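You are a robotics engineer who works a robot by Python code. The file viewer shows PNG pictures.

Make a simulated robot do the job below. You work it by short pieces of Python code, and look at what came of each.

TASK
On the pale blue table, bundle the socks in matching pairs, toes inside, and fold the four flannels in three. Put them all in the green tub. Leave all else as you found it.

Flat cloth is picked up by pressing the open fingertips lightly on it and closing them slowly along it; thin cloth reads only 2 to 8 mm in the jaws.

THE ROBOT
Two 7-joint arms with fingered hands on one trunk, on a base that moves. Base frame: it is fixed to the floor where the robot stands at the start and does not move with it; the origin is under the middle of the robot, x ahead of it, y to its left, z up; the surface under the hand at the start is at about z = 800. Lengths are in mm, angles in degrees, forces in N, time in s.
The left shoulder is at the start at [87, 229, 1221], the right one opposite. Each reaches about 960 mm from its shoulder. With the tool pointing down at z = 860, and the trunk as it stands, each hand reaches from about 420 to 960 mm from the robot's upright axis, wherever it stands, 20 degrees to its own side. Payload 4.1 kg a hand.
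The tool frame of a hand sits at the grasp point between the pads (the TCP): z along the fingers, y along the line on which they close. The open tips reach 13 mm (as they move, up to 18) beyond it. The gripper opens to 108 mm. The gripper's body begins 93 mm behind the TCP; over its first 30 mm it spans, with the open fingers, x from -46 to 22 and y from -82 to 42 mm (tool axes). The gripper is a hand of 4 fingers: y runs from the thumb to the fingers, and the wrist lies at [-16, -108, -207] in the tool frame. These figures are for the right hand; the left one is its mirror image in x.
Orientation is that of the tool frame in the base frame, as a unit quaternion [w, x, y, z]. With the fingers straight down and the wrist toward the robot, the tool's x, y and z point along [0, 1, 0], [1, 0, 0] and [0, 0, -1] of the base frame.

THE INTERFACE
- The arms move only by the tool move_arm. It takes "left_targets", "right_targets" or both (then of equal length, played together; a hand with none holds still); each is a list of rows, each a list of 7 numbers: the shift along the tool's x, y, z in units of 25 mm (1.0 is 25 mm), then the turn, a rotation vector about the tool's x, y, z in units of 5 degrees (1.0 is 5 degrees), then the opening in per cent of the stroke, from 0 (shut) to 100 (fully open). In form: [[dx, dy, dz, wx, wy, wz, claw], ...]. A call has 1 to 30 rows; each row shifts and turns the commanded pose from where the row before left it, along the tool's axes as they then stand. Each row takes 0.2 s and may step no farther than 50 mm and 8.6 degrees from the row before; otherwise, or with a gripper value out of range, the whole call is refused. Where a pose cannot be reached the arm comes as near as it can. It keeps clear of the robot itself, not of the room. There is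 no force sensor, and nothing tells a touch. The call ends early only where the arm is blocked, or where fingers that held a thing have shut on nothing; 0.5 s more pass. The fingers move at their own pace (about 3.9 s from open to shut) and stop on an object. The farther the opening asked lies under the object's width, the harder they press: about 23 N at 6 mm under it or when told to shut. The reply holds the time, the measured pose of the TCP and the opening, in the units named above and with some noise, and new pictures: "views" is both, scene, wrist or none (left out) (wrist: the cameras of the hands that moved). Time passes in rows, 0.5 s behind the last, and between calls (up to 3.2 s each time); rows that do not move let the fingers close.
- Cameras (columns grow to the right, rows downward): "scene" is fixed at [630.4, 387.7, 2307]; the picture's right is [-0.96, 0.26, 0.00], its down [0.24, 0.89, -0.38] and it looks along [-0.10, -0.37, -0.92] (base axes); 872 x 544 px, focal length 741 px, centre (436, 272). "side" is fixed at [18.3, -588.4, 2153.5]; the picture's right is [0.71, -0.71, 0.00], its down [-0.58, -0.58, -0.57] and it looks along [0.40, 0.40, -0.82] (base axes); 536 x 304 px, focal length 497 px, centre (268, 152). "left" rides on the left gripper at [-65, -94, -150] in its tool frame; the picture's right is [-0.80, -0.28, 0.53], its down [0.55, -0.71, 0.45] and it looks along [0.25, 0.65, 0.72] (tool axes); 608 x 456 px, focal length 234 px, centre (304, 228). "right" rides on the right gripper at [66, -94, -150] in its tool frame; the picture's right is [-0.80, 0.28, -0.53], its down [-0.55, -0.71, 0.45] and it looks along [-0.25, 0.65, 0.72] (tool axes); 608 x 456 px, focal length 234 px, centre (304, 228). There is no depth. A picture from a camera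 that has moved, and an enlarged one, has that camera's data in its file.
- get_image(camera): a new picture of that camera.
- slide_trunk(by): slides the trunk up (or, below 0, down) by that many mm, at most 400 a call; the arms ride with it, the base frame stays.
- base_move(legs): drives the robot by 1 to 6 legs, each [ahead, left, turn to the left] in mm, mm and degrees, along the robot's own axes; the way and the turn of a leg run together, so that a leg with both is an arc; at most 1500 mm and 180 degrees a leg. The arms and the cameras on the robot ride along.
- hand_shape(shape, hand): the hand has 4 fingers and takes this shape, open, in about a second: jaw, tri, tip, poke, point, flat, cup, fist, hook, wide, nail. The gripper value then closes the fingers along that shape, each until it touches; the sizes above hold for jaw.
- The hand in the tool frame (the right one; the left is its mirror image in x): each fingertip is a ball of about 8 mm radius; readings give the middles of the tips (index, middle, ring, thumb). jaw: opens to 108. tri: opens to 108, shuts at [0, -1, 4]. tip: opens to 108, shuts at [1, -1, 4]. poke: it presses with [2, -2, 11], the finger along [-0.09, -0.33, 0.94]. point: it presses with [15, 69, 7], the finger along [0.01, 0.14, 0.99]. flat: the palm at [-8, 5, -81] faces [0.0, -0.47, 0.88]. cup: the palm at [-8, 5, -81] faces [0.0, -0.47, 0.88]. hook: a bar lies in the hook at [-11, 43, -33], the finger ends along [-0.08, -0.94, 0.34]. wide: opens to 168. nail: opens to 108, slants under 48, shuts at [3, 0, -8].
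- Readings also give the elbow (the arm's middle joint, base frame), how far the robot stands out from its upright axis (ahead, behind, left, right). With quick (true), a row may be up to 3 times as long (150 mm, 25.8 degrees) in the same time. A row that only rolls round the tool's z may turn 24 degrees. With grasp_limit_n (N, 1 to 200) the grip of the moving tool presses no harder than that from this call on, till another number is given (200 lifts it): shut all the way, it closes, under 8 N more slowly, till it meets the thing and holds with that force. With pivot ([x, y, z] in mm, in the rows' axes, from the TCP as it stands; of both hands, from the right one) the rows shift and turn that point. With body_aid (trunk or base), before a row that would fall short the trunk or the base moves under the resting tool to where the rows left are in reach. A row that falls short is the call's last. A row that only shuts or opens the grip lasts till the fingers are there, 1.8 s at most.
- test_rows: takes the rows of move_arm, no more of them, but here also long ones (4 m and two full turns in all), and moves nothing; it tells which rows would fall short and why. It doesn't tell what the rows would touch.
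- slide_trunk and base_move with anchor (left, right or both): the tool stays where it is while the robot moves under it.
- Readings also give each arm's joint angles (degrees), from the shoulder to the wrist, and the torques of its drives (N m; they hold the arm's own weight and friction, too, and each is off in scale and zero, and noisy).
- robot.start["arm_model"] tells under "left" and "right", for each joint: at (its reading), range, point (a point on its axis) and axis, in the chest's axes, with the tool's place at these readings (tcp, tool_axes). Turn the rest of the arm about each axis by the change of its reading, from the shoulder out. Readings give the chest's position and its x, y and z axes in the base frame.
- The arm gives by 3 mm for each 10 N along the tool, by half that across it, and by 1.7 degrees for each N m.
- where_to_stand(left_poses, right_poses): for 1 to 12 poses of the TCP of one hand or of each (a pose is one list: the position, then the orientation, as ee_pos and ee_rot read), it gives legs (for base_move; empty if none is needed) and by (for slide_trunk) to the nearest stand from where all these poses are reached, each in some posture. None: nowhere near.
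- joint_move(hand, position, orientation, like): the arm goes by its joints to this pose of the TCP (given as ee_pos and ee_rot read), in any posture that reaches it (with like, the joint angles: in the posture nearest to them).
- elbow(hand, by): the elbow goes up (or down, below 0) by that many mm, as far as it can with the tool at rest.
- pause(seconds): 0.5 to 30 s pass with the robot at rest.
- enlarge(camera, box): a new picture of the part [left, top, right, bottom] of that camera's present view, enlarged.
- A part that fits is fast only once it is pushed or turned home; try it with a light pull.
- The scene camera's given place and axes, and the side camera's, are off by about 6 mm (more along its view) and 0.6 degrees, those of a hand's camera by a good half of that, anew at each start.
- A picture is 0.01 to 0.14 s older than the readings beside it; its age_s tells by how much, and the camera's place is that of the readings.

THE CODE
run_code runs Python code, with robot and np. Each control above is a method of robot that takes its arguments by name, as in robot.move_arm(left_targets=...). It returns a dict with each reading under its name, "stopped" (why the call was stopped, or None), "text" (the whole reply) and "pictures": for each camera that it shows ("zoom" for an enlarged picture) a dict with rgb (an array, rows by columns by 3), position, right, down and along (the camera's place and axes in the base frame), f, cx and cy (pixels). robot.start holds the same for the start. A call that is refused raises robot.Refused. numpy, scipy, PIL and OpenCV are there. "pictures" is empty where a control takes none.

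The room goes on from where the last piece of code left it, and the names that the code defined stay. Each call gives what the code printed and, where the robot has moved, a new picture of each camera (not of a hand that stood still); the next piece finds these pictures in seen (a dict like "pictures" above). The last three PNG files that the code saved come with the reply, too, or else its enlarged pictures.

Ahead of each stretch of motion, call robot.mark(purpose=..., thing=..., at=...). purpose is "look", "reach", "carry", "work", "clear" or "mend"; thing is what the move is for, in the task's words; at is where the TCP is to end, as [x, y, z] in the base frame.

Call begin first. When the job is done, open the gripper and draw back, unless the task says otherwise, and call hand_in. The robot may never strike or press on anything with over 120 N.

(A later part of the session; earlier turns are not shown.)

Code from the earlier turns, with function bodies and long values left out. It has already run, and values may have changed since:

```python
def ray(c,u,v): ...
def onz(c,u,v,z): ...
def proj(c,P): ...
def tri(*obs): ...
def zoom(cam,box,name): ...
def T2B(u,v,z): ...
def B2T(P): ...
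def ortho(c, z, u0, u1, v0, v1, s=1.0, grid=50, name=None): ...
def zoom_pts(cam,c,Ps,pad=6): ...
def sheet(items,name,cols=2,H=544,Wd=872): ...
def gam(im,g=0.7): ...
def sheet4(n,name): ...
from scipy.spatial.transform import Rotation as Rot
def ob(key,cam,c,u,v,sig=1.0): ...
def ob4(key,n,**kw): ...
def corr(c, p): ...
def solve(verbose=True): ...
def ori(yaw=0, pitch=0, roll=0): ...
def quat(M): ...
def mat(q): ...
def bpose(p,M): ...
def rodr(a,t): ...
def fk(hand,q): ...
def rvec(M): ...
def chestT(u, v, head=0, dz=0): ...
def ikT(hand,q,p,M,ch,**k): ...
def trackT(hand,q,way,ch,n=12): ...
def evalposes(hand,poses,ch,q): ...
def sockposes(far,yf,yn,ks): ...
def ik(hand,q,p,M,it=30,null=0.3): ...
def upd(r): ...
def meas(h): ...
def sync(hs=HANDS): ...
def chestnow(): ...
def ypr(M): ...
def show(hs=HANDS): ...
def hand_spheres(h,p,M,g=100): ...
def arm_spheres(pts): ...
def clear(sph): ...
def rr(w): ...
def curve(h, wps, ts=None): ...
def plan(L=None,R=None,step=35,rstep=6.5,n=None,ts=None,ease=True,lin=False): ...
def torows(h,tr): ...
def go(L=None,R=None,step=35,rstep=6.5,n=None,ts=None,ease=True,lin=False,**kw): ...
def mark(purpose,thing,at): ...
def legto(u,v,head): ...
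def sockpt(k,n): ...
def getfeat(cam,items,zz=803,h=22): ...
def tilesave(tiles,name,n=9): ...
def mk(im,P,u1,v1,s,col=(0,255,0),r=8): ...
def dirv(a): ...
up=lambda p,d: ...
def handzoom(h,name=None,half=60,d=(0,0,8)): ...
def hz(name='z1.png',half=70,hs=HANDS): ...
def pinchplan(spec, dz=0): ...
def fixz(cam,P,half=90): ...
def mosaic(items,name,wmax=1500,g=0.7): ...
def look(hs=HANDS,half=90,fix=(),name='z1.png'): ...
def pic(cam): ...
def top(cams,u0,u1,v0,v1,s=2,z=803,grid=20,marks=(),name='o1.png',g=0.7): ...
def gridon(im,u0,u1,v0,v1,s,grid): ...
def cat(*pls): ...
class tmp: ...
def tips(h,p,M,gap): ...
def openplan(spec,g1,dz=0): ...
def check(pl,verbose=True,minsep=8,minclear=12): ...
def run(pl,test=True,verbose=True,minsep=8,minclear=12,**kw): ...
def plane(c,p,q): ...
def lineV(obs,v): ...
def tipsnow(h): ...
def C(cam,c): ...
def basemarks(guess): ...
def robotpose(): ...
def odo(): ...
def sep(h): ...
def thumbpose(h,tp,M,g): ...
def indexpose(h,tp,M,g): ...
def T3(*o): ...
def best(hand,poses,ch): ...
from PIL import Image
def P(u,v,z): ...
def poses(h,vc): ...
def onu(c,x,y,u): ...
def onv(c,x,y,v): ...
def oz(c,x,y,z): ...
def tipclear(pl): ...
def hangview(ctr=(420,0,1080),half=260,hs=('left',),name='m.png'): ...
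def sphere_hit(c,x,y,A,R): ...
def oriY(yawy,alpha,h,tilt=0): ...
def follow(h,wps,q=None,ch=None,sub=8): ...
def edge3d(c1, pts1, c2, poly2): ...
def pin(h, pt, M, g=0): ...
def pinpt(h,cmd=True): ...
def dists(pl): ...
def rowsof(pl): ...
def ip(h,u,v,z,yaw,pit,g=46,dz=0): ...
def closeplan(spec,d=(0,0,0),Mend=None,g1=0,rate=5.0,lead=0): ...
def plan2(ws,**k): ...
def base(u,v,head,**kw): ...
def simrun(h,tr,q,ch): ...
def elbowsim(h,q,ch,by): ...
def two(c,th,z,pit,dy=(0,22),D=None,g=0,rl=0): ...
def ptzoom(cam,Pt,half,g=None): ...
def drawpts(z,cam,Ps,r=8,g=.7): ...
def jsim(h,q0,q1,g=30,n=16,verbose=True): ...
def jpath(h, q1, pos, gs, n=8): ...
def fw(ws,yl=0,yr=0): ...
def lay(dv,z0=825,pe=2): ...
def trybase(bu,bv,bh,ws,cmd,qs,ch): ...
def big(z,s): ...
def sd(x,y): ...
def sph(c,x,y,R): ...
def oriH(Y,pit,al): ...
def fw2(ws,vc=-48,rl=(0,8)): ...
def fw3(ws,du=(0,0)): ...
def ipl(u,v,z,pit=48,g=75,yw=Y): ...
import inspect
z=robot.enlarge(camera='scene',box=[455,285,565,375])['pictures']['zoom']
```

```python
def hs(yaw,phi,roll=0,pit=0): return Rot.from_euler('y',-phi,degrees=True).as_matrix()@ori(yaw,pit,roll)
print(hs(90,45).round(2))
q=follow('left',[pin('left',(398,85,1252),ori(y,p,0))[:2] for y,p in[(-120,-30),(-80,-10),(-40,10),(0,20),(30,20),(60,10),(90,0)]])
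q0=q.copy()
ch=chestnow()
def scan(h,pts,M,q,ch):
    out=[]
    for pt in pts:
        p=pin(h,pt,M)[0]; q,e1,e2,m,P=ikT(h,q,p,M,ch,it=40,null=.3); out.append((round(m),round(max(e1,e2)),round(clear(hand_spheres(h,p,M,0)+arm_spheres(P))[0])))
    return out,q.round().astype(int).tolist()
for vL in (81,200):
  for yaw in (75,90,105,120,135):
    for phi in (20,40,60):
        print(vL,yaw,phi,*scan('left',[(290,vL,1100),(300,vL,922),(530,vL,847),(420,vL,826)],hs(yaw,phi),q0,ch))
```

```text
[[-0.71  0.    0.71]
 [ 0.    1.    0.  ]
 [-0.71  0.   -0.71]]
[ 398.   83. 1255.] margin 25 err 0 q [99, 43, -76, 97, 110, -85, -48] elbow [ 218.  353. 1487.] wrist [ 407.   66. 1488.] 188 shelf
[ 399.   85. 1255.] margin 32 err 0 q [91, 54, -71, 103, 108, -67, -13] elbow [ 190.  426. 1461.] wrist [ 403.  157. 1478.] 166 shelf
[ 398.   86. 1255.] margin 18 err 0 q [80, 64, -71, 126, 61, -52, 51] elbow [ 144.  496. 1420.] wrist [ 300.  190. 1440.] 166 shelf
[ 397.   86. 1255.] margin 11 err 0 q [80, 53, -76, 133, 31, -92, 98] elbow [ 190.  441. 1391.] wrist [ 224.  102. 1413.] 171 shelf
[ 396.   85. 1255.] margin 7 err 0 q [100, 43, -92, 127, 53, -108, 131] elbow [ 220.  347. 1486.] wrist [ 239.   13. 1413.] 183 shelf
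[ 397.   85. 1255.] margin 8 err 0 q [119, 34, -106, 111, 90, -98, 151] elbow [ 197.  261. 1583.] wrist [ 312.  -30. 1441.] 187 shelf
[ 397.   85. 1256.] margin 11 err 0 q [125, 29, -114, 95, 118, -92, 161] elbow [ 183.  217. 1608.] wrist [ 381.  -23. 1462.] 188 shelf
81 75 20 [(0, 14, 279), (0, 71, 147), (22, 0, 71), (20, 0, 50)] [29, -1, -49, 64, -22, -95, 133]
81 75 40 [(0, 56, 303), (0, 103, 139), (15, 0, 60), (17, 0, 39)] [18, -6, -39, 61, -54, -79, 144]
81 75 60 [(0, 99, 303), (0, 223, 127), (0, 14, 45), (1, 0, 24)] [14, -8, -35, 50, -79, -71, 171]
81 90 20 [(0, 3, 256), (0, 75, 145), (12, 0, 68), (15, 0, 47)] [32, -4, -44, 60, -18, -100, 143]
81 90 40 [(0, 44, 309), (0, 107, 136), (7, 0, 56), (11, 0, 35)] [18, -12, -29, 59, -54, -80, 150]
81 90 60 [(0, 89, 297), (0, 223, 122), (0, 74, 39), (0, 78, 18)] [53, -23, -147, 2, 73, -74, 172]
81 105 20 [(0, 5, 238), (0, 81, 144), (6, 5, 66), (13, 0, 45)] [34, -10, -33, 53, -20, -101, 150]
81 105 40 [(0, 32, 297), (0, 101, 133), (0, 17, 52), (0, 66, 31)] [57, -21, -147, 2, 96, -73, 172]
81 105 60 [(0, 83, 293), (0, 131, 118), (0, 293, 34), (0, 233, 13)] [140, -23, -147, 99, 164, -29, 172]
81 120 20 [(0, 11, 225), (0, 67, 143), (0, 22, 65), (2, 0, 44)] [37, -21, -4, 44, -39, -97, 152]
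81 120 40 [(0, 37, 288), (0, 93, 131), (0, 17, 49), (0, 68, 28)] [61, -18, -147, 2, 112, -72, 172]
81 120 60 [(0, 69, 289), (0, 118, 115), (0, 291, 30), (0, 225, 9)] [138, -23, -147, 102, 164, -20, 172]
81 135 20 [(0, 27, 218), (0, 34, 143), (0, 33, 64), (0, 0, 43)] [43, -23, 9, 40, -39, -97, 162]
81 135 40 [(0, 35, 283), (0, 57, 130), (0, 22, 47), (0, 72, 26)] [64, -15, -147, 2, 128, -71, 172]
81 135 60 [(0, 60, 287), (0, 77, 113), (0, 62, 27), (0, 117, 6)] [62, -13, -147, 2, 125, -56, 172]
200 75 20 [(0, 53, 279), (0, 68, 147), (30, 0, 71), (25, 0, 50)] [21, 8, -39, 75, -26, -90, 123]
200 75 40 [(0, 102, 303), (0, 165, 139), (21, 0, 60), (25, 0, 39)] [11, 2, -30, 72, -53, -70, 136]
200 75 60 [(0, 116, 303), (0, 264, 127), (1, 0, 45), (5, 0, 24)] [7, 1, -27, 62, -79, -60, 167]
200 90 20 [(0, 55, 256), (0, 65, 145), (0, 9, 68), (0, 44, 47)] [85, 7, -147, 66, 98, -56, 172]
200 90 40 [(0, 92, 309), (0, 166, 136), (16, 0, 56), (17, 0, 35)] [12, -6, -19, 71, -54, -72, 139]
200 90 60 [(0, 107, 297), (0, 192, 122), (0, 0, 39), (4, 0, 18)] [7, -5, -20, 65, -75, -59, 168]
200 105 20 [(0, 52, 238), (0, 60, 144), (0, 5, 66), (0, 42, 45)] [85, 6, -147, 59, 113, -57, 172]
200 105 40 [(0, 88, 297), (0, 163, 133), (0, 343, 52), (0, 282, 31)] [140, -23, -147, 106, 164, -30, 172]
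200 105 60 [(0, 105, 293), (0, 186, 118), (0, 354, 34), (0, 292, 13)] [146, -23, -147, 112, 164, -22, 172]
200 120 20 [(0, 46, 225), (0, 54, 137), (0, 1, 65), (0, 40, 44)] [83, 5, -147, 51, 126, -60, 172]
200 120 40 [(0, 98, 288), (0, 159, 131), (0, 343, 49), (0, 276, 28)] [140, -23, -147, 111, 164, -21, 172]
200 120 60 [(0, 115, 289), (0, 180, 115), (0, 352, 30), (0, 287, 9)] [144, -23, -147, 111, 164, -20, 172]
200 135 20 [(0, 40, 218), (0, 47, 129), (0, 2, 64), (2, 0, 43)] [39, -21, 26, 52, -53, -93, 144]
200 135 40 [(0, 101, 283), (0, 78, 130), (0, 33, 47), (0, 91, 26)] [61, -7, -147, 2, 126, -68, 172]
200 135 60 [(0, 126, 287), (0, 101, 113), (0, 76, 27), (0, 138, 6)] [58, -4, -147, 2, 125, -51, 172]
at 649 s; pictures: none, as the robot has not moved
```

```python
def chain(h,wps,q,ch,sub=10):
    out=[]; p0,M0=wps[0]
    q,e1,e2,m,pts=ikT(h,q,p0,M0,ch,it=20,null=.15)
    for p,M in wps[1:]:
        dw=rvec(M@M0.T); mg=1e9; em=0; cl=1e9
        for i in range(1,sub+1):
            pi,Mi=p0+(np.array(p)-p0)*i/sub,rr(dw*i/sub)@M0
            q,e1,e2,m,pts=ikT(h,q,pi,Mi,ch,it=6,null=.15); mg=min(mg,m); em=max(em,e1,e2); cl=min(cl,clear(hand_spheres(h,pi,Mi,0)+arm_spheres(pts))[0])
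        out.append((round(mg),round(em),round(cl))); p0,M0=np.array(p,float),M
    return out,q.round().astype(int).tolist(),pts[3].round().tolist()
qs=np.array([80,53,-76,133,31,-92,98.])
for bu,bv,dz in((-215,0,170),(-300,0,170),(-215,-100,170),(-300,-100,170),(-260,0,100)):
  ch=chestT(bu,bv,0,dz)
  for yaw,phi in((70,0),(90,0),(90,15),(105,0),(105,15)):
    W_=[pin('left',(398,85,1252),ori(0,20))[:2]]+[pin('left',pt,M)[:2] for pt,M in[((330,81,1130),hs(yaw*.7,5)),((290,81,1060),hs(yaw,phi*.3)),((302,81,922),hs(yaw,phi*.5)),((400,81,875),hs(yaw,phi)),((530,81,847),hs(yaw,phi)),((420,81,826),hs(yaw,phi))]]
    print((bu,bv,dz),yaw,phi,*chain('left',W_,qs,ch))
```

```text
(-215, 0, 170) 70 0 [(7, 0, 181), (0, 13, 224), (0, 12, 150), (2, 0, 104), (14, 0, 76), (13, 0, 54)] [48, 11, -72, 68, 25, -102, 136] [159.0, 244.0, 1113.0]
(-215, 0, 170) 90 0 [(0, 0, 181), (0, 48, 193), (0, 47, 151), (0, 23, 104), (9, 31, 76), (8, 25, 54)] [67, 11, -99, 62, 67, -93, 164] [220.0, 209.0, 1206.0]
(-215, 0, 170) 90 15 [(0, 0, 181), (0, 56, 205), (0, 55, 149), (0, 35, 99), (2, 0, 71), (14, 0, 50)] [32, -7, -38, 58, -20, -101, 137] [69.0, 157.0, 1047.0]
(-215, 0, 170) 105 0 [(0, 13, 182), (0, 56, 170), (0, 6, 151), (0, 6, 104), (0, 55, 72), (0, 43, 54)] [52, -23, 23, 24, -55, -95, 133] [128.0, 60.0, 1143.0]
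(-215, 0, 170) 105 15 [(0, 13, 182), (0, 83, 142), (0, 82, 140), (0, 62, 97), (0, 13, 69), (0, 3, 48)] [44, 4, -59, 61, 18, -108, 166] [133.0, 203.0, 1088.0]
(-300, 0, 170) 70 0 [(10, 0, 181), (5, 0, 224), (4, 0, 150), (10, 0, 104), (13, 75, 76), (0, 65, 54)] [63, -15, -42, 2, 4, -71, 116] [78.0, 61.0, 1187.0]
(-300, 0, 170) 90 0 [(7, 0, 181), (0, 0, 193), (0, 0, 151), (0, 0, 104), (12, 104, 76), (12, 96, 54)] [72, -4, -118, 28, 89, -81, 144] [117.0, 115.0, 1213.0]
(-300, 0, 170) 90 15 [(7, 0, 181), (0, 23, 205), (0, 22, 149), (0, 0, 99), (14, 67, 71), (0, 54, 50)] [53, -18, 8, 17, -53, -77, 135] [56.0, 76.0, 1145.0]
(-300, 0, 170) 105 0 [(5, 0, 182), (0, 39, 170), (0, 38, 151), (0, 11, 104), (12, 125, 76), (12, 116, 54)] [70, -9, -110, 14, 89, -89, 147] [98.0, 87.0, 1198.0]
(-300, 0, 170) 105 15 [(5, 0, 182), (0, 49, 183), (0, 49, 149), (0, 25, 97), (9, 85, 69), (7, 77, 48)] [68, -9, -115, 17, 83, -78, 161] [91.0, 89.0, 1184.0]
(-215, -100, 170) 70 0 [(4, 0, 181), (0, 0, 224), (0, 0, 150), (6, 0, 104), (15, 0, 76), (14, 0, 54)] [43, 23, -69, 78, 23, -101, 132] [140.0, 228.0, 1109.0]
(-215, -100, 170) 90 0 [(4, 0, 181), (0, 33, 193), (0, 31, 151), (0, 9, 104), (10, 2, 76), (11, 0, 54)] [61, 24, -92, 74, 57, -95, 161] [208.0, 206.0, 1195.0]
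(-215, -100, 170) 90 15 [(4, 0, 181), (0, 39, 205), (0, 38, 149), (0, 18, 99), (3, 0, 71), (17, 0, 50)] [25, -1, -27, 68, -27, -98, 126] [40.0, 104.0, 1022.0]
(-215, -100, 170) 105 0 [(0, 0, 182), (0, 59, 168), (0, 58, 151), (0, 36, 104), (5, 26, 70), (0, 21, 54)] [43, -20, 24, 41, -59, -95, 118] [105.0, -9.0, 1099.0]
(-215, -100, 170) 105 15 [(0, 0, 182), (0, 65, 183), (0, 65, 149), (0, 42, 97), (1, 0, 69), (13, 0, 48)] [28, -6, -19, 62, -27, -102, 135] [57.0, 75.0, 1036.0]
(-300, -100, 170) 70 0 [(11, 0, 181), (11, 0, 224), (10, 0, 150), (16, 0, 104), (5, 47, 76), (0, 34, 54)] [45, -13, 12, 35, -51, -76, 94] [43.0, 24.0, 1105.0]
(-300, -100, 170) 90 0 [(7, 0, 181), (0, 3, 193), (0, 1, 151), (3, 0, 104), (7, 77, 76), (7, 72, 54)] [70, 9, -111, 40, 79, -79, 145] [139.0, 99.0, 1218.0]
(-300, -100, 170) 90 15 [(7, 0, 181), (0, 10, 205), (0, 9, 149), (2, 0, 99), (13, 41, 71), (1, 30, 50)] [41, -13, 7, 38, -51, -78, 121] [26.0, 24.0, 1089.0]
(-300, -100, 170) 105 0 [(5, 0, 182), (0, 29, 170), (0, 28, 151), (0, 2, 104), (7, 99, 76), (7, 93, 54)] [69, 2, -112, 23, 89, -84, 146] [125.0, 56.0, 1202.0]
(-300, -100, 170) 105 15 [(5, 0, 182), (0, 36, 183), (0, 36, 149), (0, 12, 97), (11, 57, 69), (1, 51, 48)] [64, 16, -96, 52, 60, -84, 171] [132.0, 146.0, 1199.0]
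(-260, 0, 100) 70 0 [(13, 0, 181), (1, 0, 224), (0, 1, 150), (0, 0, 104), (15, 8, 76), (0, 0, 54)] [41, -20, -1, 51, -48, -93, 93] [47.0, 79.0, 1025.0]
(-260, 0, 100) 90 0 [(10, 0, 181), (0, 0, 193), (0, 0, 151), (0, 0, 104), (8, 43, 76), (0, 36, 54)] [52, -23, 17, 35, -55, -97, 112] [83.0, 57.0, 1075.0]
(-260, 0, 100) 90 15 [(10, 0, 181), (0, 0, 205), (0, 10, 149), (0, 15, 99), (0, 12, 71), (7, 0, 50)] [55, 12, -72, 70, 31, -108, 161] [143.0, 239.0, 1080.0]
(-260, 0, 100) 105 0 [(3, 0, 182), (0, 0, 170), (0, 0, 151), (0, 0, 104), (5, 66, 76), (0, 55, 54)] [63, -20, 29, 17, -54, -98, 131] [123.0, 62.0, 1125.0]
(-260, 0, 100) 105 15 [(3, 0, 182), (0, 0, 183), (0, 9, 149), (0, 14, 97), (0, 24, 69), (0, 14, 48)] [57, 10, -69, 64, 38, -109, 171] [148.0, 220.0, 1088.0]
at 649 s; pictures: none, as the robot has not moved
```

```python
for end in [(430,110,1255),(440,60,1250),(420,160,1255)]:
    print(end)
    e=np.array(end,float); s=np.array([398,85,1252.])
    q=follow('left',[pin('left',s+(e-s)*k,ori(y,p,0))[:2] for y,p,k in[(-120,-30,.2),(-80,-12,.4),(-40,2,.6),(0,10,.85),(25,10,1),(50,10,1)]])
```

```text
(430, 110, 1255)
[ 404.   88. 1256.] margin 25 err 0 q [98, 44, -76, 95, 110, -86, -49] elbow [ 218.  354. 1486.] wrist [ 414.   71. 1489.] 182 shelf
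[ 412.   94. 1257.] margin 32 err 0 q [92, 53, -72, 99, 109, -69, -16] elbow [ 193.  419. 1464.] wrist [ 417.  159. 1482.] 155 shelf
[ 418.  101. 1257.] margin 26 err 0 q [86, 62, -73, 118, 75, -55, 41] elbow [ 156.  478. 1446.] wrist [ 340.  188. 1460.] 149 shelf
[ 425.  107. 1258.] margin 18 err 0 q [86, 57, -77, 126, 48, -82, 92] elbow [ 180.  450. 1434.] wrist [ 282.  124. 1443.] 149 shelf
[ 429.  111. 1258.] margin 19 err 0 q [97, 50, -88, 121, 57, -96, 117] elbow [ 202.  394. 1482.] wrist [ 293.   65. 1443.] 152 shelf
[ 429.  110. 1258.] margin 16 err 0 q [111, 41, -101, 112, 77, -99, 139] elbow [ 205.  316. 1549.] wrist [ 325.   12. 1443.] 154 shelf
(440, 60, 1250)
[ 406.   78. 1255.] margin 25 err 0 q [99, 42, -76, 94, 110, -85, -49] elbow [ 221.  345. 1485.] wrist [ 416.   61. 1488.] 180 shelf
[ 416.   74. 1255.] margin 32 err 0 q [92, 50, -72, 98, 108, -69, -14] elbow [ 202.  404. 1462.] wrist [ 421.  139. 1480.] 151 shelf
[ 424.   71. 1254.] margin 28 err 0 q [87, 58, -74, 116, 73, -56, 44] elbow [ 175.  455. 1443.] wrist [ 346.  158. 1457.] 142 shelf
[ 433.   65. 1254.] margin 22 err 0 q [88, 50, -79, 122, 47, -83, 94] elbow [ 203.  412. 1434.] wrist [ 291.   81. 1439.] 141 shelf
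[ 439.   61. 1253.] margin 19 err 0 q [100, 42, -89, 115, 58, -96, 119] elbow [ 221.  345. 1486.] wrist [ 303.   15. 1438.] 142 shelf
[ 439.   60. 1253.] margin 17 err 0 q [113, 33, -102, 105, 80, -98, 139] elbow [ 215.  264. 1548.] wrist [ 335.  -38. 1438.] 143 shelf
(420, 160, 1255)
[ 402.   98. 1256.] margin 25 err 0 q [98, 45, -76, 97, 111, -85, -49] elbow [ 214.  363. 1486.] wrist [ 412.   81. 1489.] 184 shelf
[ 408.  114. 1257.] margin 32 err 0 q [91, 55, -72, 101, 110, -69, -17] elbow [ 184.  435. 1464.] wrist [ 413.  179. 1482.] 159 shelf
[ 412.  131. 1257.] margin 24 err 0 q [85, 66, -73, 120, 77, -54, 38] elbow [ 136.  499. 1447.] wrist [ 334.  218. 1460.] 153 shelf
[ 416.  150. 1258.] margin 15 err 0 q [83, 63, -75, 129, 47, -80, 89] elbow [ 152.  486. 1430.] wrist [ 274.  166. 1443.] 154 shelf
[ 419.  161. 1258.] margin 15 err 0 q [93, 57, -85, 126, 54, -95, 113] elbow [ 178.  441. 1470.] wrist [ 283.  115. 1443.] 159 shelf
[ 419.  160. 1258.] margin 15 err 0 q [108, 49, -100, 118, 73, -100, 138] elbow [ 192.  368. 1540.] wrist [ 315.   62. 1443.] 162 shelf
at 649 s; pictures: none, as the robot has not moved
```

```python
e=np.array([435,90,1257.]); s=np.array([398,85,1252.])
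mark('carry','beige flannel',e)
pl=plan(L=[pin('left',s+(e-s)*k,ori(y,p,r)) for y,p,r,k in[(-120,-32,5,.2),(-80,-16,2,.4),(-40,-2,0,.6),(0,6,0,.85),(25,8,0,1)]],rstep=7.2)
run(pl); show()
cs=hangview(ctr=(420,80,1060),half=260,hs=('right',))
```

```text
left 29 rows; clearance (143, 'shelf', 19) joint margin 15 err 0 q [93, 46, -80, 118, 57, -100, 113]
arms apart 263 at 3 | every row is in reach 
left at [ 434.2   88.3 1260.8] ypr [24.9  8.1 -0.2] err [ 0.1 -2.5  0.3] gap 0.0 q [88, 43, -74, 117, 54, -106, 111] elbow [ 228.  373. 1420.]
right at [ 385.1 -155.3 1032. ] ypr [-4.5  1.  59.8] err [ 0.4 -2.1  0.6] gap 31.6 q [19, 58, -47, 114, 27, -16, 98] elbow [  -9. -540. 1161.]
t 655.5 chest [-218.    5. 1362.] head 0.9 stopped None
[(0, 0), (872, 0), (0, 544)]
at 656 s; pictures: scene, left, side, m.png
```

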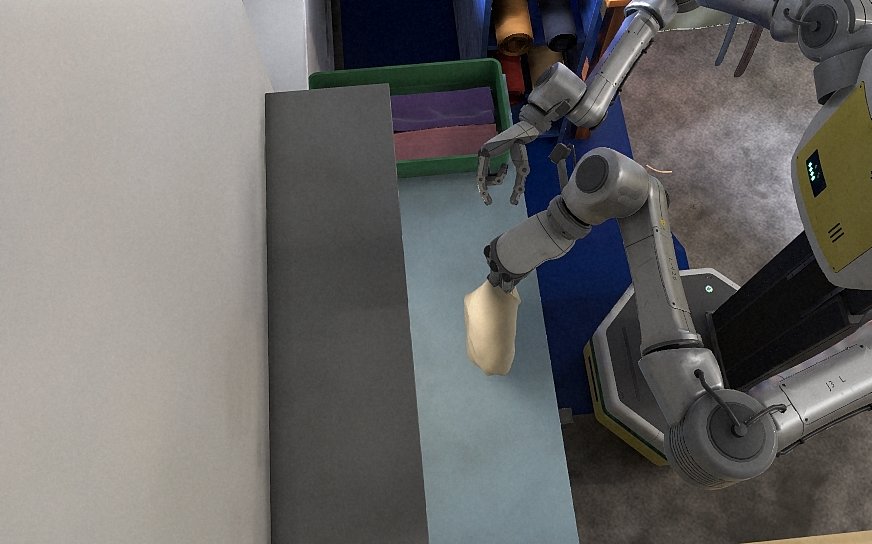

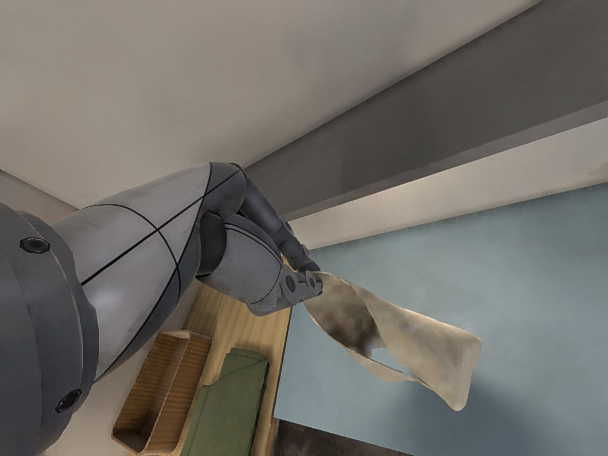

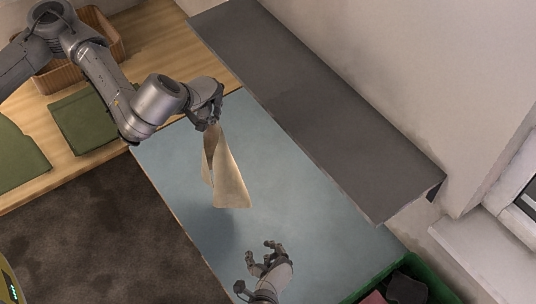

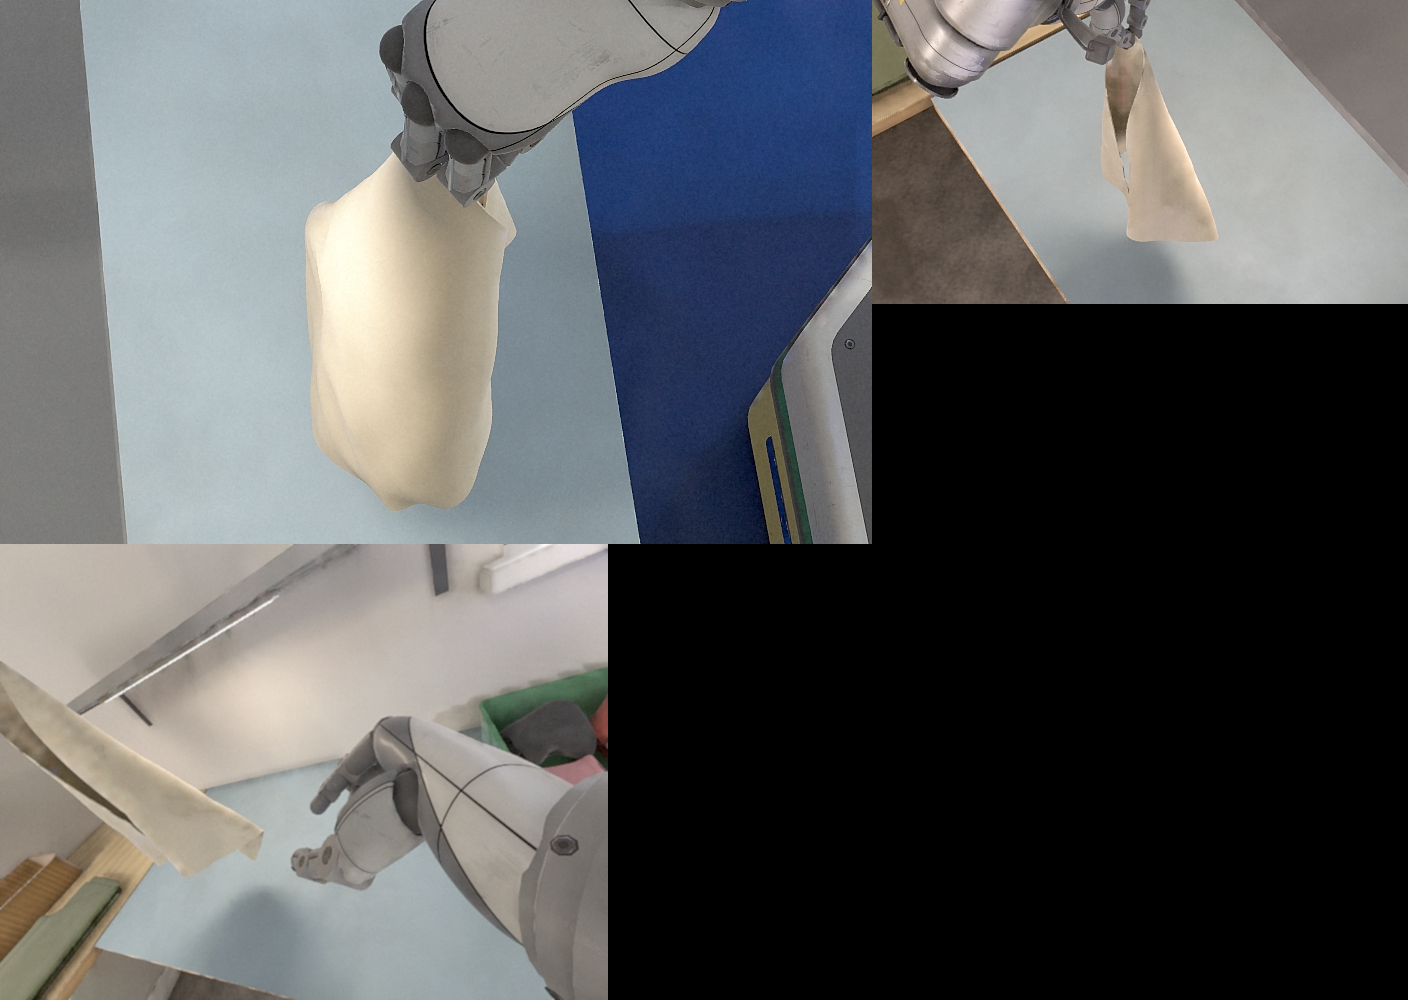

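```python
def zb(cam,box):
    z=robot.enlarge(camera=cam,box=box)['pictures']['zoom']; return z
zl=zb('left',[340,310,500,430]); zr=zb('right',[80,215,280,365]); zs=zb('side',[165,140,290,220])
o=mosaic([zl,zr,zs],'z1.png',wmax=1300); print(o,[z['rgb'].shape for z in(zl,zr,zs)])
cl,cr,cs_=C('left',zl),C('right',zr),C('side',zs)
```

```text
[(0, 0), (608, 0), (0, 456)] [(456, 608, 3), (456, 608, 3), (304, 536, 3)]
at 657 s; pictures: z1.png
```

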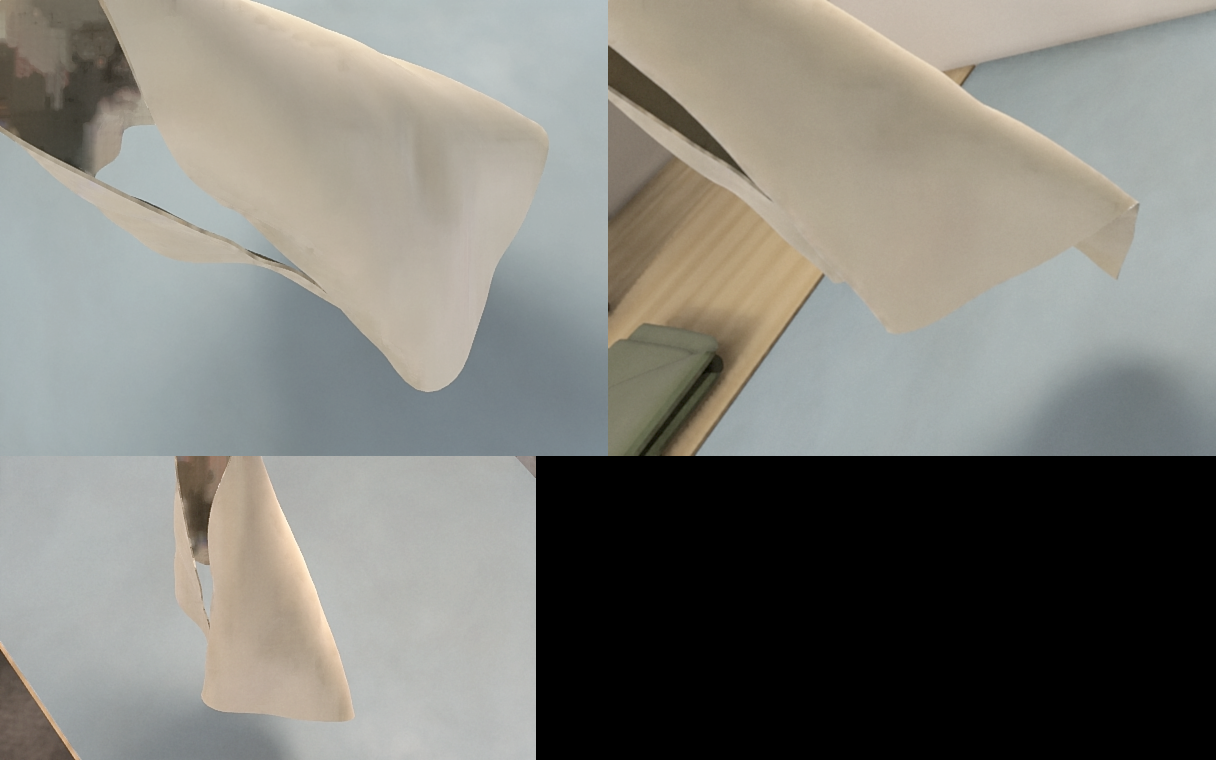

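```python
zl=zb('left',[385,355,465,415]); zr=zb('right',[115,265,205,333]); zs=zb('side',[190,160,260,205])
o=mosaic([big(zl,1.3),big(zr,1.3),big(zs,1.6)],'z1.png',wmax=1600,g=1); print(o)
print(T3((cl,325,291),(cr,832-608,282)))
print('lobe',T3((cl,430,391),(cr,895-608,333)),T3((cl,430,391),(cs_,205,700-456)))
print('lobe2',T3((cl,547,135),(cr,1137-608,205)),T3((cl,547,135),(cs_,353,718-456)))
print(edge3d(cl,[(20,140),(95,180),(170,215),(245,250),(290,268),(324,291)],cs_,[(176,0),(186,50),(193,100),(201,140),(208,170),(211,178)]))
print(edge3d(cl,[(105,10),(150,110),(190,180),(250,222),(290,265),(325,291),(380,350)],cs_,[(228,0),(213,40),(209,80),(212,130),(210,170),(206,210),(202,240)]))
```

```text
[(0, 0), (790, 0), (0, 592)]
(array([ 384.,   68., 1003.]), [6.3, 6.3])
lobe (array([366.,  42., 982.]), [0.3, 0.3]) (array([366.,  41., 990.]), [1.1, 1.1])
lobe2 (array([457.,  -7., 932.]), [0.3, 0.3]) (array([455.,  -7., 940.]), [0.0, 0.0])
[([405.0, 110.0, 1146.0], 0.0), ([399.0, 95.0, 1130.0], 0.0), ([407.0, 116.0, 1012.0], 0.0), ([403.0, 101.0, 973.0], 0.0), ([394.0, 77.0, 1005.0], 1.0), ([386.0, 59.0, 1036.0], 0.7)]
[([410.0, 46.0, 1238.0], 0.1), ([401.0, 50.0, 1205.0], 0.1), ([398.0, 62.0, 1148.0], 0.0), ([390.0, 48.0, 1150.0], 0.0), ([389.0, 60.0, 1071.0], 0.0), ([383.0, 49.0, 1081.0], 0.0), ([373.0, 45.0, 1040.0], 0.0)]
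at 657 s; pictures: z1.png
```

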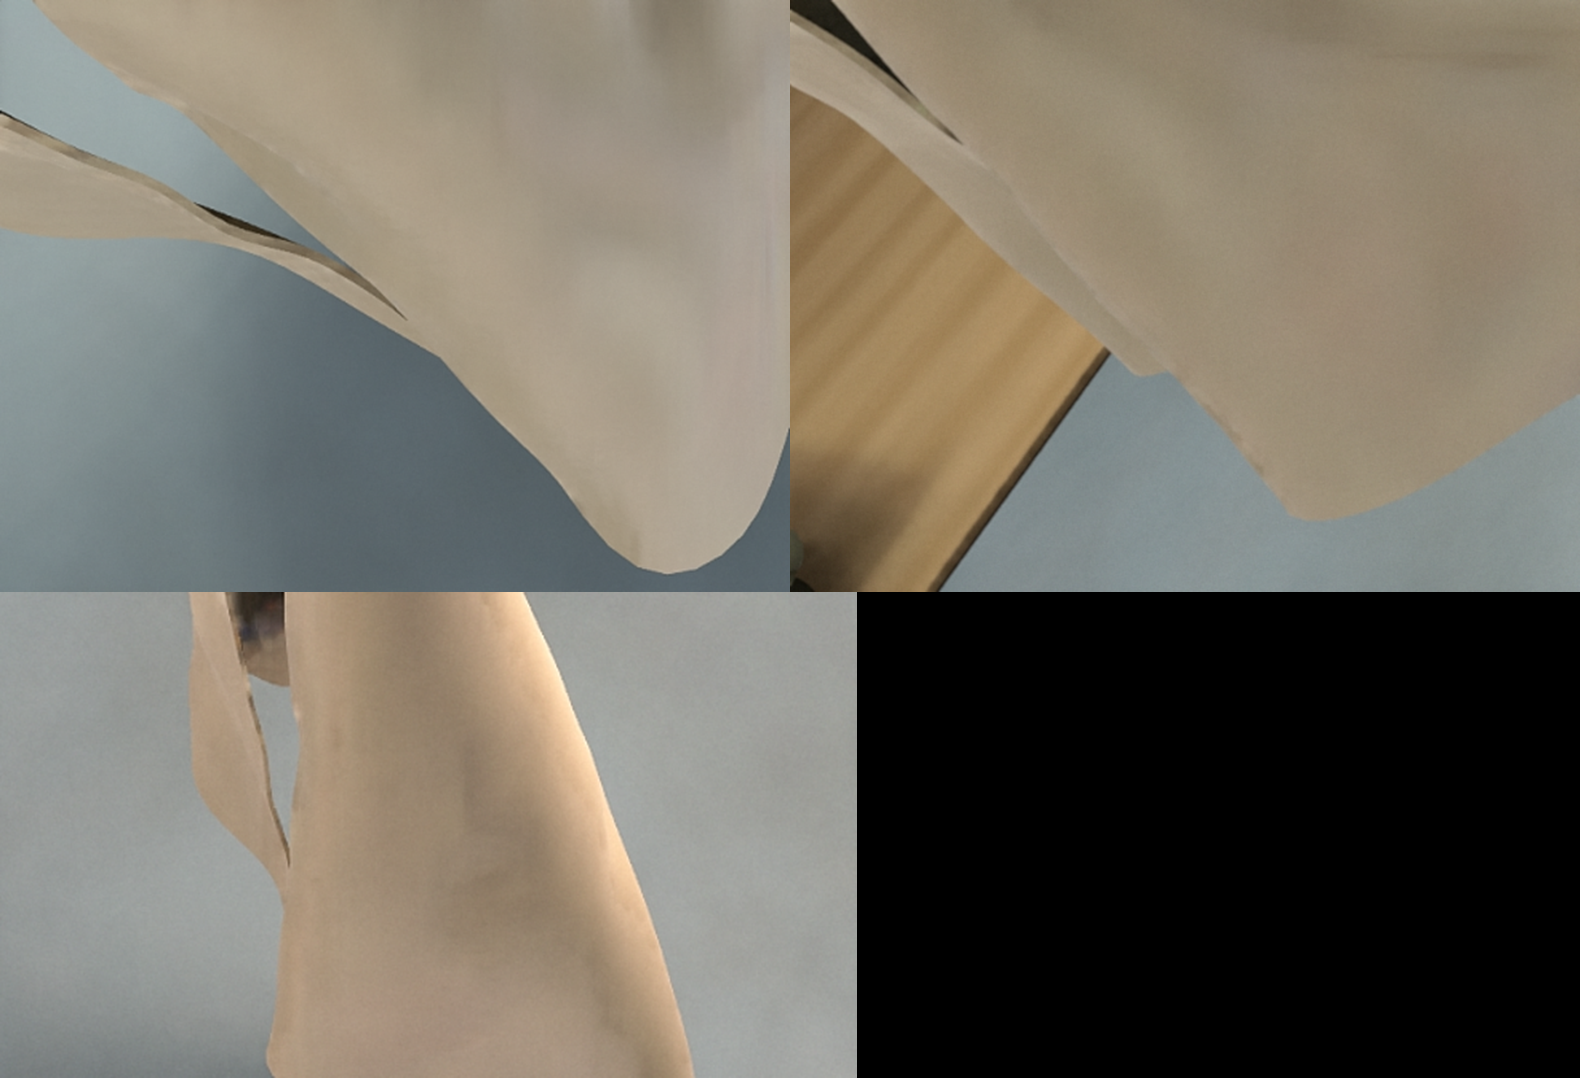

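```python
q=follow('right',[pin('right',(350,-90,1075),oriY(-35,70,'right'),30)[:2],pin('right',(402,-5,1055),oriY(-35,70,'right'),30)[:2],pin('right',(402,-10,995),oriY(-25,65,'right'),30)[:2]])
q=follow('left',[pin('left',(435,20,1257),ori(55,8,0))[:2]])
pl=plan(L=[pin('left',(435,20,1257),ori(55,8,0))],R=[pin('right',(345,-100,1070),oriY(-35,70,'right'),30)],rstep=5,step=22)
check(pl)
```

```text
[ 348.  -93. 1076.] margin 18 err 0 q [-2, 15, -30, 126, -15, -47, 104] elbow [-130. -321.  985.] wrist [ 145. -195. 1131.] 168 tubN
[ 400.   -8. 1056.] margin 20 err 0 q [5, 3, -32, 111, -23, -44, 104] elbow [ -84. -239.  981.] wrist [ 197. -110. 1111.] 194 shelf
[401. -13. 996.] margin 27 err 0 q [7, 12, -34, 106, -9, -38, 99] elbow [ -67. -300.  989.] wrist [ 220. -143. 1069.] 183 table
[ 434.   20. 1260.] margin 10 err 0 q [114, 27, -100, 98, 87, -100, 142] elbow [ 216.  222. 1550.] wrist [ 343.  -82. 1450.] 150 shelf
left 8 rows; clearance (149, 'shelf', 0) joint margin 1 err 0 q [103, 27, -86, 97, 76, -113, 140]
right 8 rows; clearance (165, 'tubN', 0) joint margin 18 err 0 q [-3, 18, -31, 126, -16, -45, 107]
arms apart 223 at 7 | every row is in reach
at 657 s; pictures: scene, side
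```

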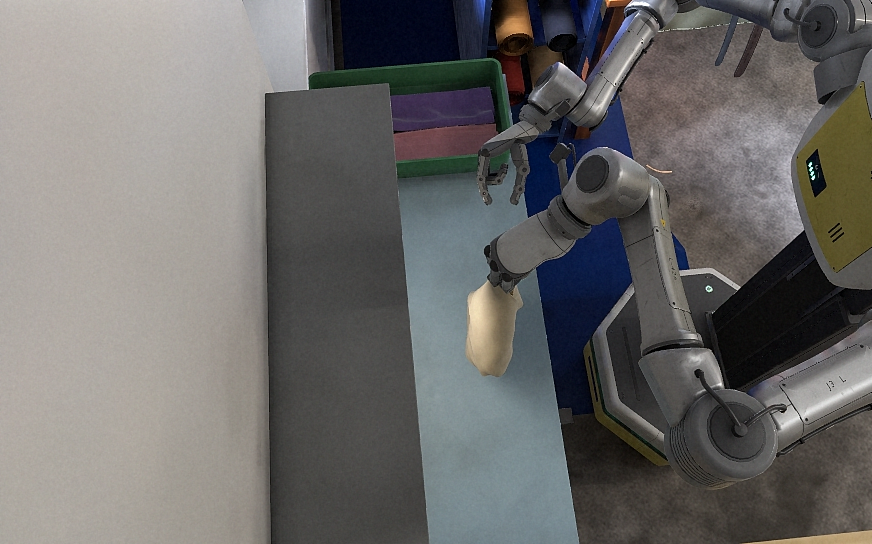

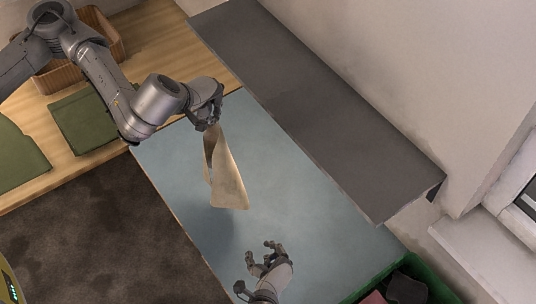

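```python
mark('reach','beige flannel',(345,-100,1070))
pl=plan(L=[pin('left',(437,25,1257),ori(52,2,0))],R=[pin('right',(345,-100,1070),oriY(-35,70,'right'),30)],rstep=4.5,step=20)
run(pl); robot.pause(seconds=1.0); show()
zr=handzoom('right',half=150,d=(-20,10,90)); zl=zoom_pts('left',pic('left'),[T2B(u,v,z) for u in(360,470) for v in(-80,60) for z in(950,1150)]); zs=fixz('side',(410,-20,1050),half=130); zc=fixz('scene',(410,-20,1050),half=130)
o=mosaic([zr,zl,zs,zc],'z1.png',wmax=1500); print(o); cr,cl,cs_,cc=C('right',zr),C('left',zl),C('side',zs),C('scene',zc)
```

```text
left 9 rows; clearance (149, 'shelf', 1) joint margin 5 err 0 q [102, 31, -84, 99, 78, -109, 135]
right 9 rows; clearance (165, 'tubN', 0) joint margin 18 err 0 q [-3, 18, -30, 126, -16, -45, 107]
arms apart 245 at 4 | every row is in reach 
left at [ 435.3   23.  1260.2] ypr [51.9  1.8  0.2] err [-0.7 -2.6 -0.3] gap 0.0 q [104, 30, -86, 98, 79, -107, 136] elbow [ 240.  260. 1492.]
right at [ 343.  -105.2 1071.9] ypr [-34.2   2.1  70. ] err [-0.  -2.4  1.1] gap 31.6 q [-3, 21, -31, 126, -16, -44, 110] elbow [-132. -360.  997.]
t 658.9 chest [-218.    5. 1362.] head 0.9 stopped None
[(0, 0), (608, 0), (0, 456), (536, 456)]
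at 660 s; pictures: scene, right, left, side, z1.png
```

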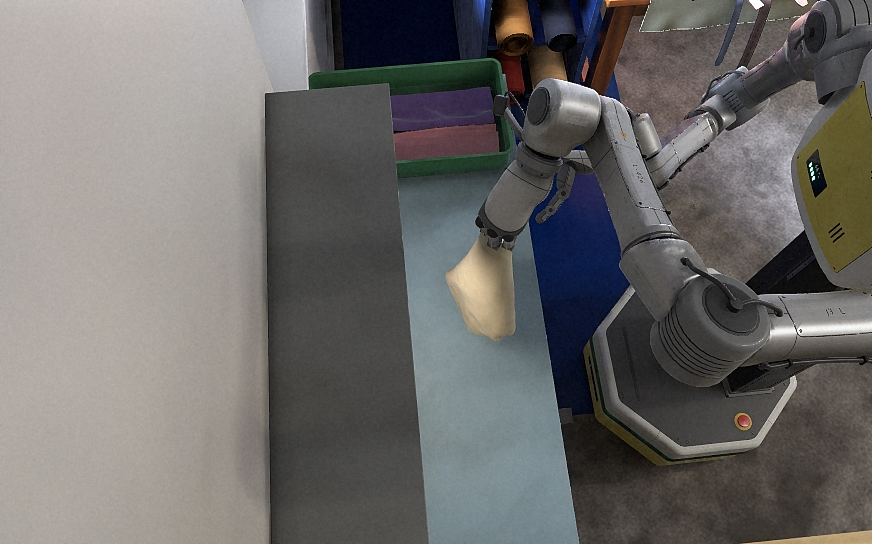

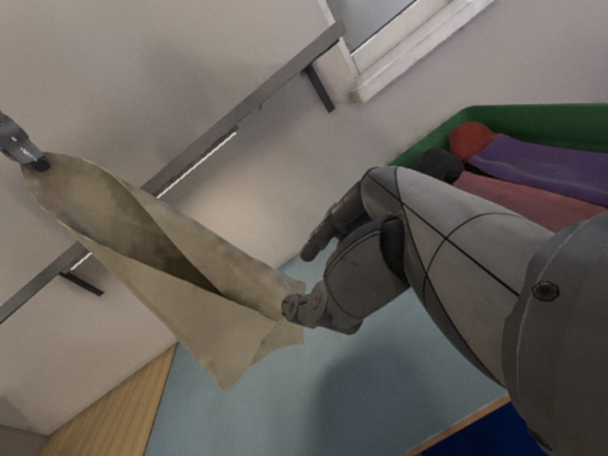

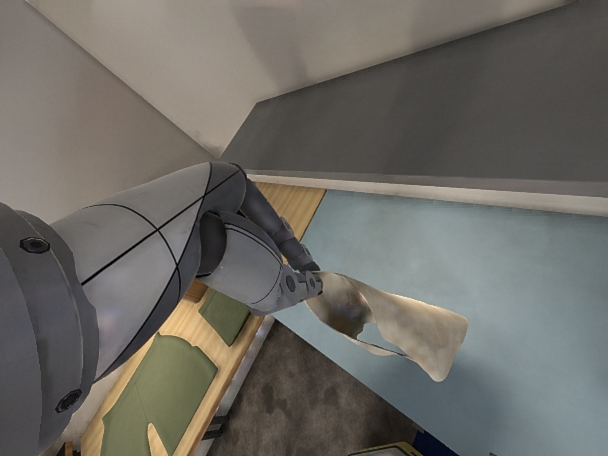

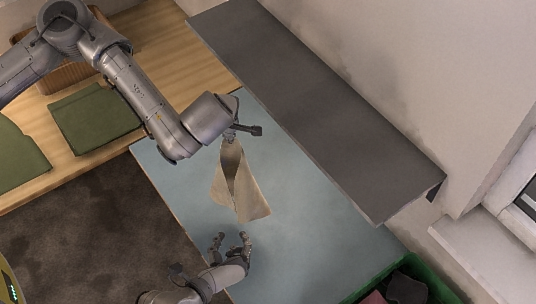

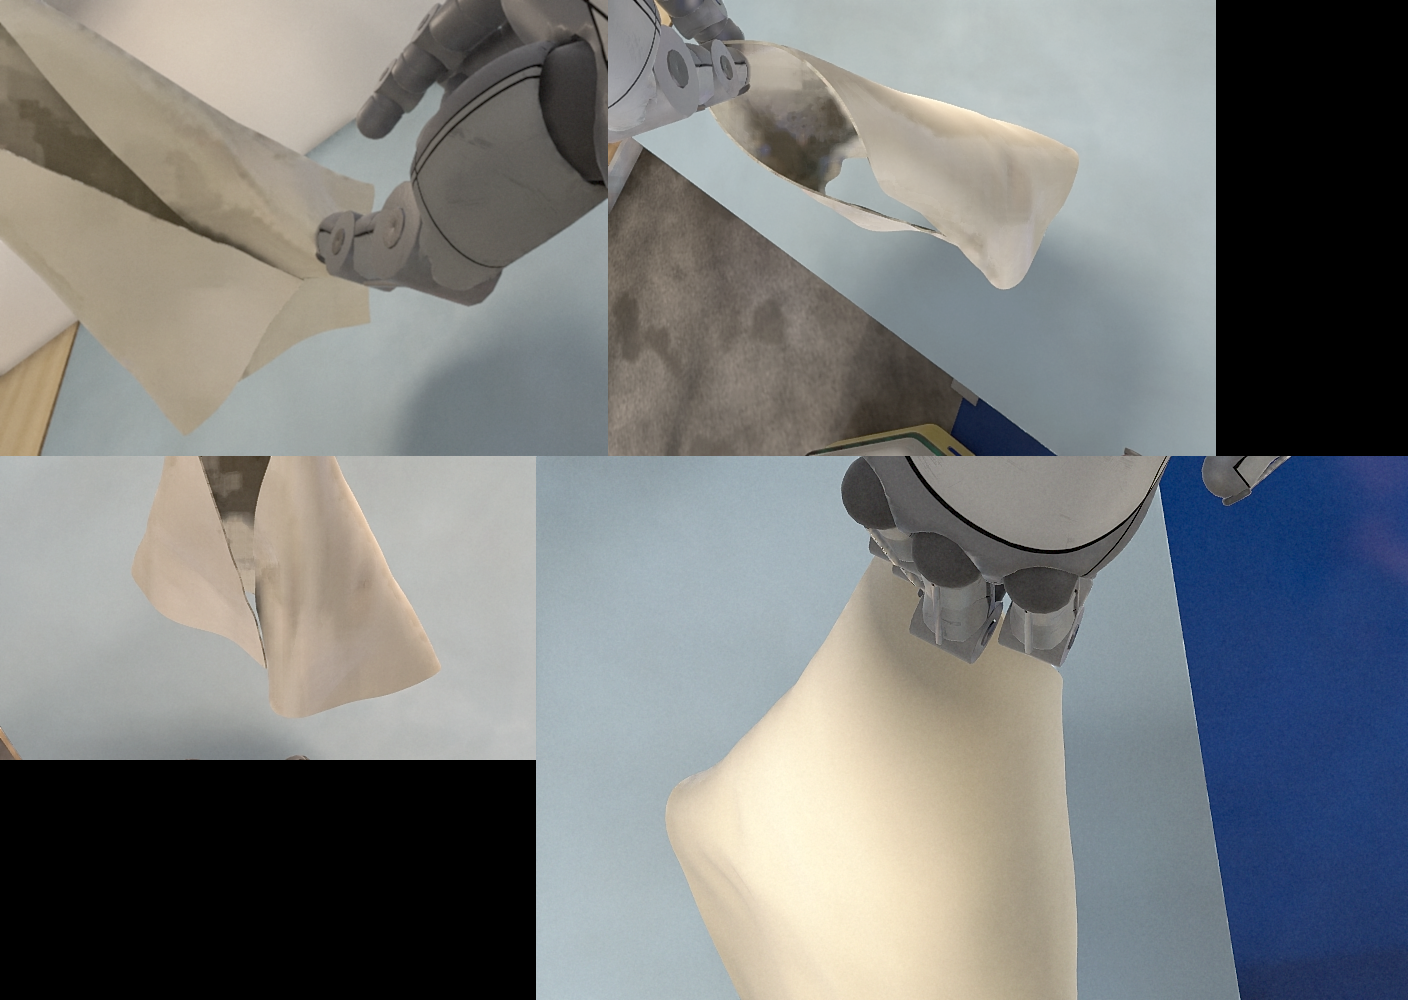

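```python
print('corner',T3((cr,303,280),(cs_,266,212)))
print('B edge',edge3d(cr,[(5,152),(90,185),(187,222),(245,252),(280,270),(303,280)],cs_,[(190,-30),(199,0),(222,60),(240,110),(252,150),(262,185),(267,215)]))
print('B edge L',edge3d(cr,[(5,152),(90,185),(187,222),(245,252),(280,270)],cl,[(103,110),(140,152),(200,187),(250,203),(300,222),(335,235),(350,242)]))
print('B low',edge3d(cr,[(285,300),(262,340),(240,385),(215,410),(187,433)],cs_,[(266,212),(240,188),(210,174),(175,167),(152,152),(133,122)]))
print('A edge',edge3d(cr,[(40,55),(80,115),(130,170),(187,222)],cs_,[(280,0),(262,30),(255,80),(255,130),(262,170)]))
zr2=zb('right',[190,250,320,350]); zs2=zb('side',[208,175,268,225]); zl2=zb('left',[370,325,460,392])
o=mosaic([big(zr2,1.3),big(zl2,1.3),big(zs2,1.6)],'z1.png',wmax=1600,g=.9); print(o)
```

```text
corner (array([405., -18., 986.]), [0.6, 0.6])
B edge [([402.0, 16.0, 1140.0], 0.1), ([404.0, 7.0, 1106.0], 0.1), ([405.0, -6.0, 1060.0], 0.0), ([407.0, -10.0, 1023.0], 0.1), ([407.0, -14.0, 999.0], 0.1), ([405.0, -19.0, 986.0], 0.0)]
B edge L [([403.0, 16.0, 1140.0], 0.1), ([405.0, 8.0, 1105.0], 0.1), ([407.0, -4.0, 1058.0], 0.1), ([408.0, -10.0, 1022.0], 0.1), ([408.0, -13.0, 998.0], 0.1)]
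B low [([404.0, -3.0, 982.0], 0.0), ([399.0, 22.0, 972.0], 0.0), ([386.0, 42.0, 967.0], 0.1), ([379.0, 57.0, 970.0], 0.1), ([381.0, 82.0, 964.0], 0.0)]
A edge [([408.0, -25.0, 1160.0], 0.1), ([416.0, -9.0, 1130.0], 0.1), ([416.0, -3.0, 1095.0], 0.0), ([415.0, 1.0, 1053.0], 0.0)]
[(0, 0), (790, 0), (0, 592)]
at 662 s; pictures: z1.png
```

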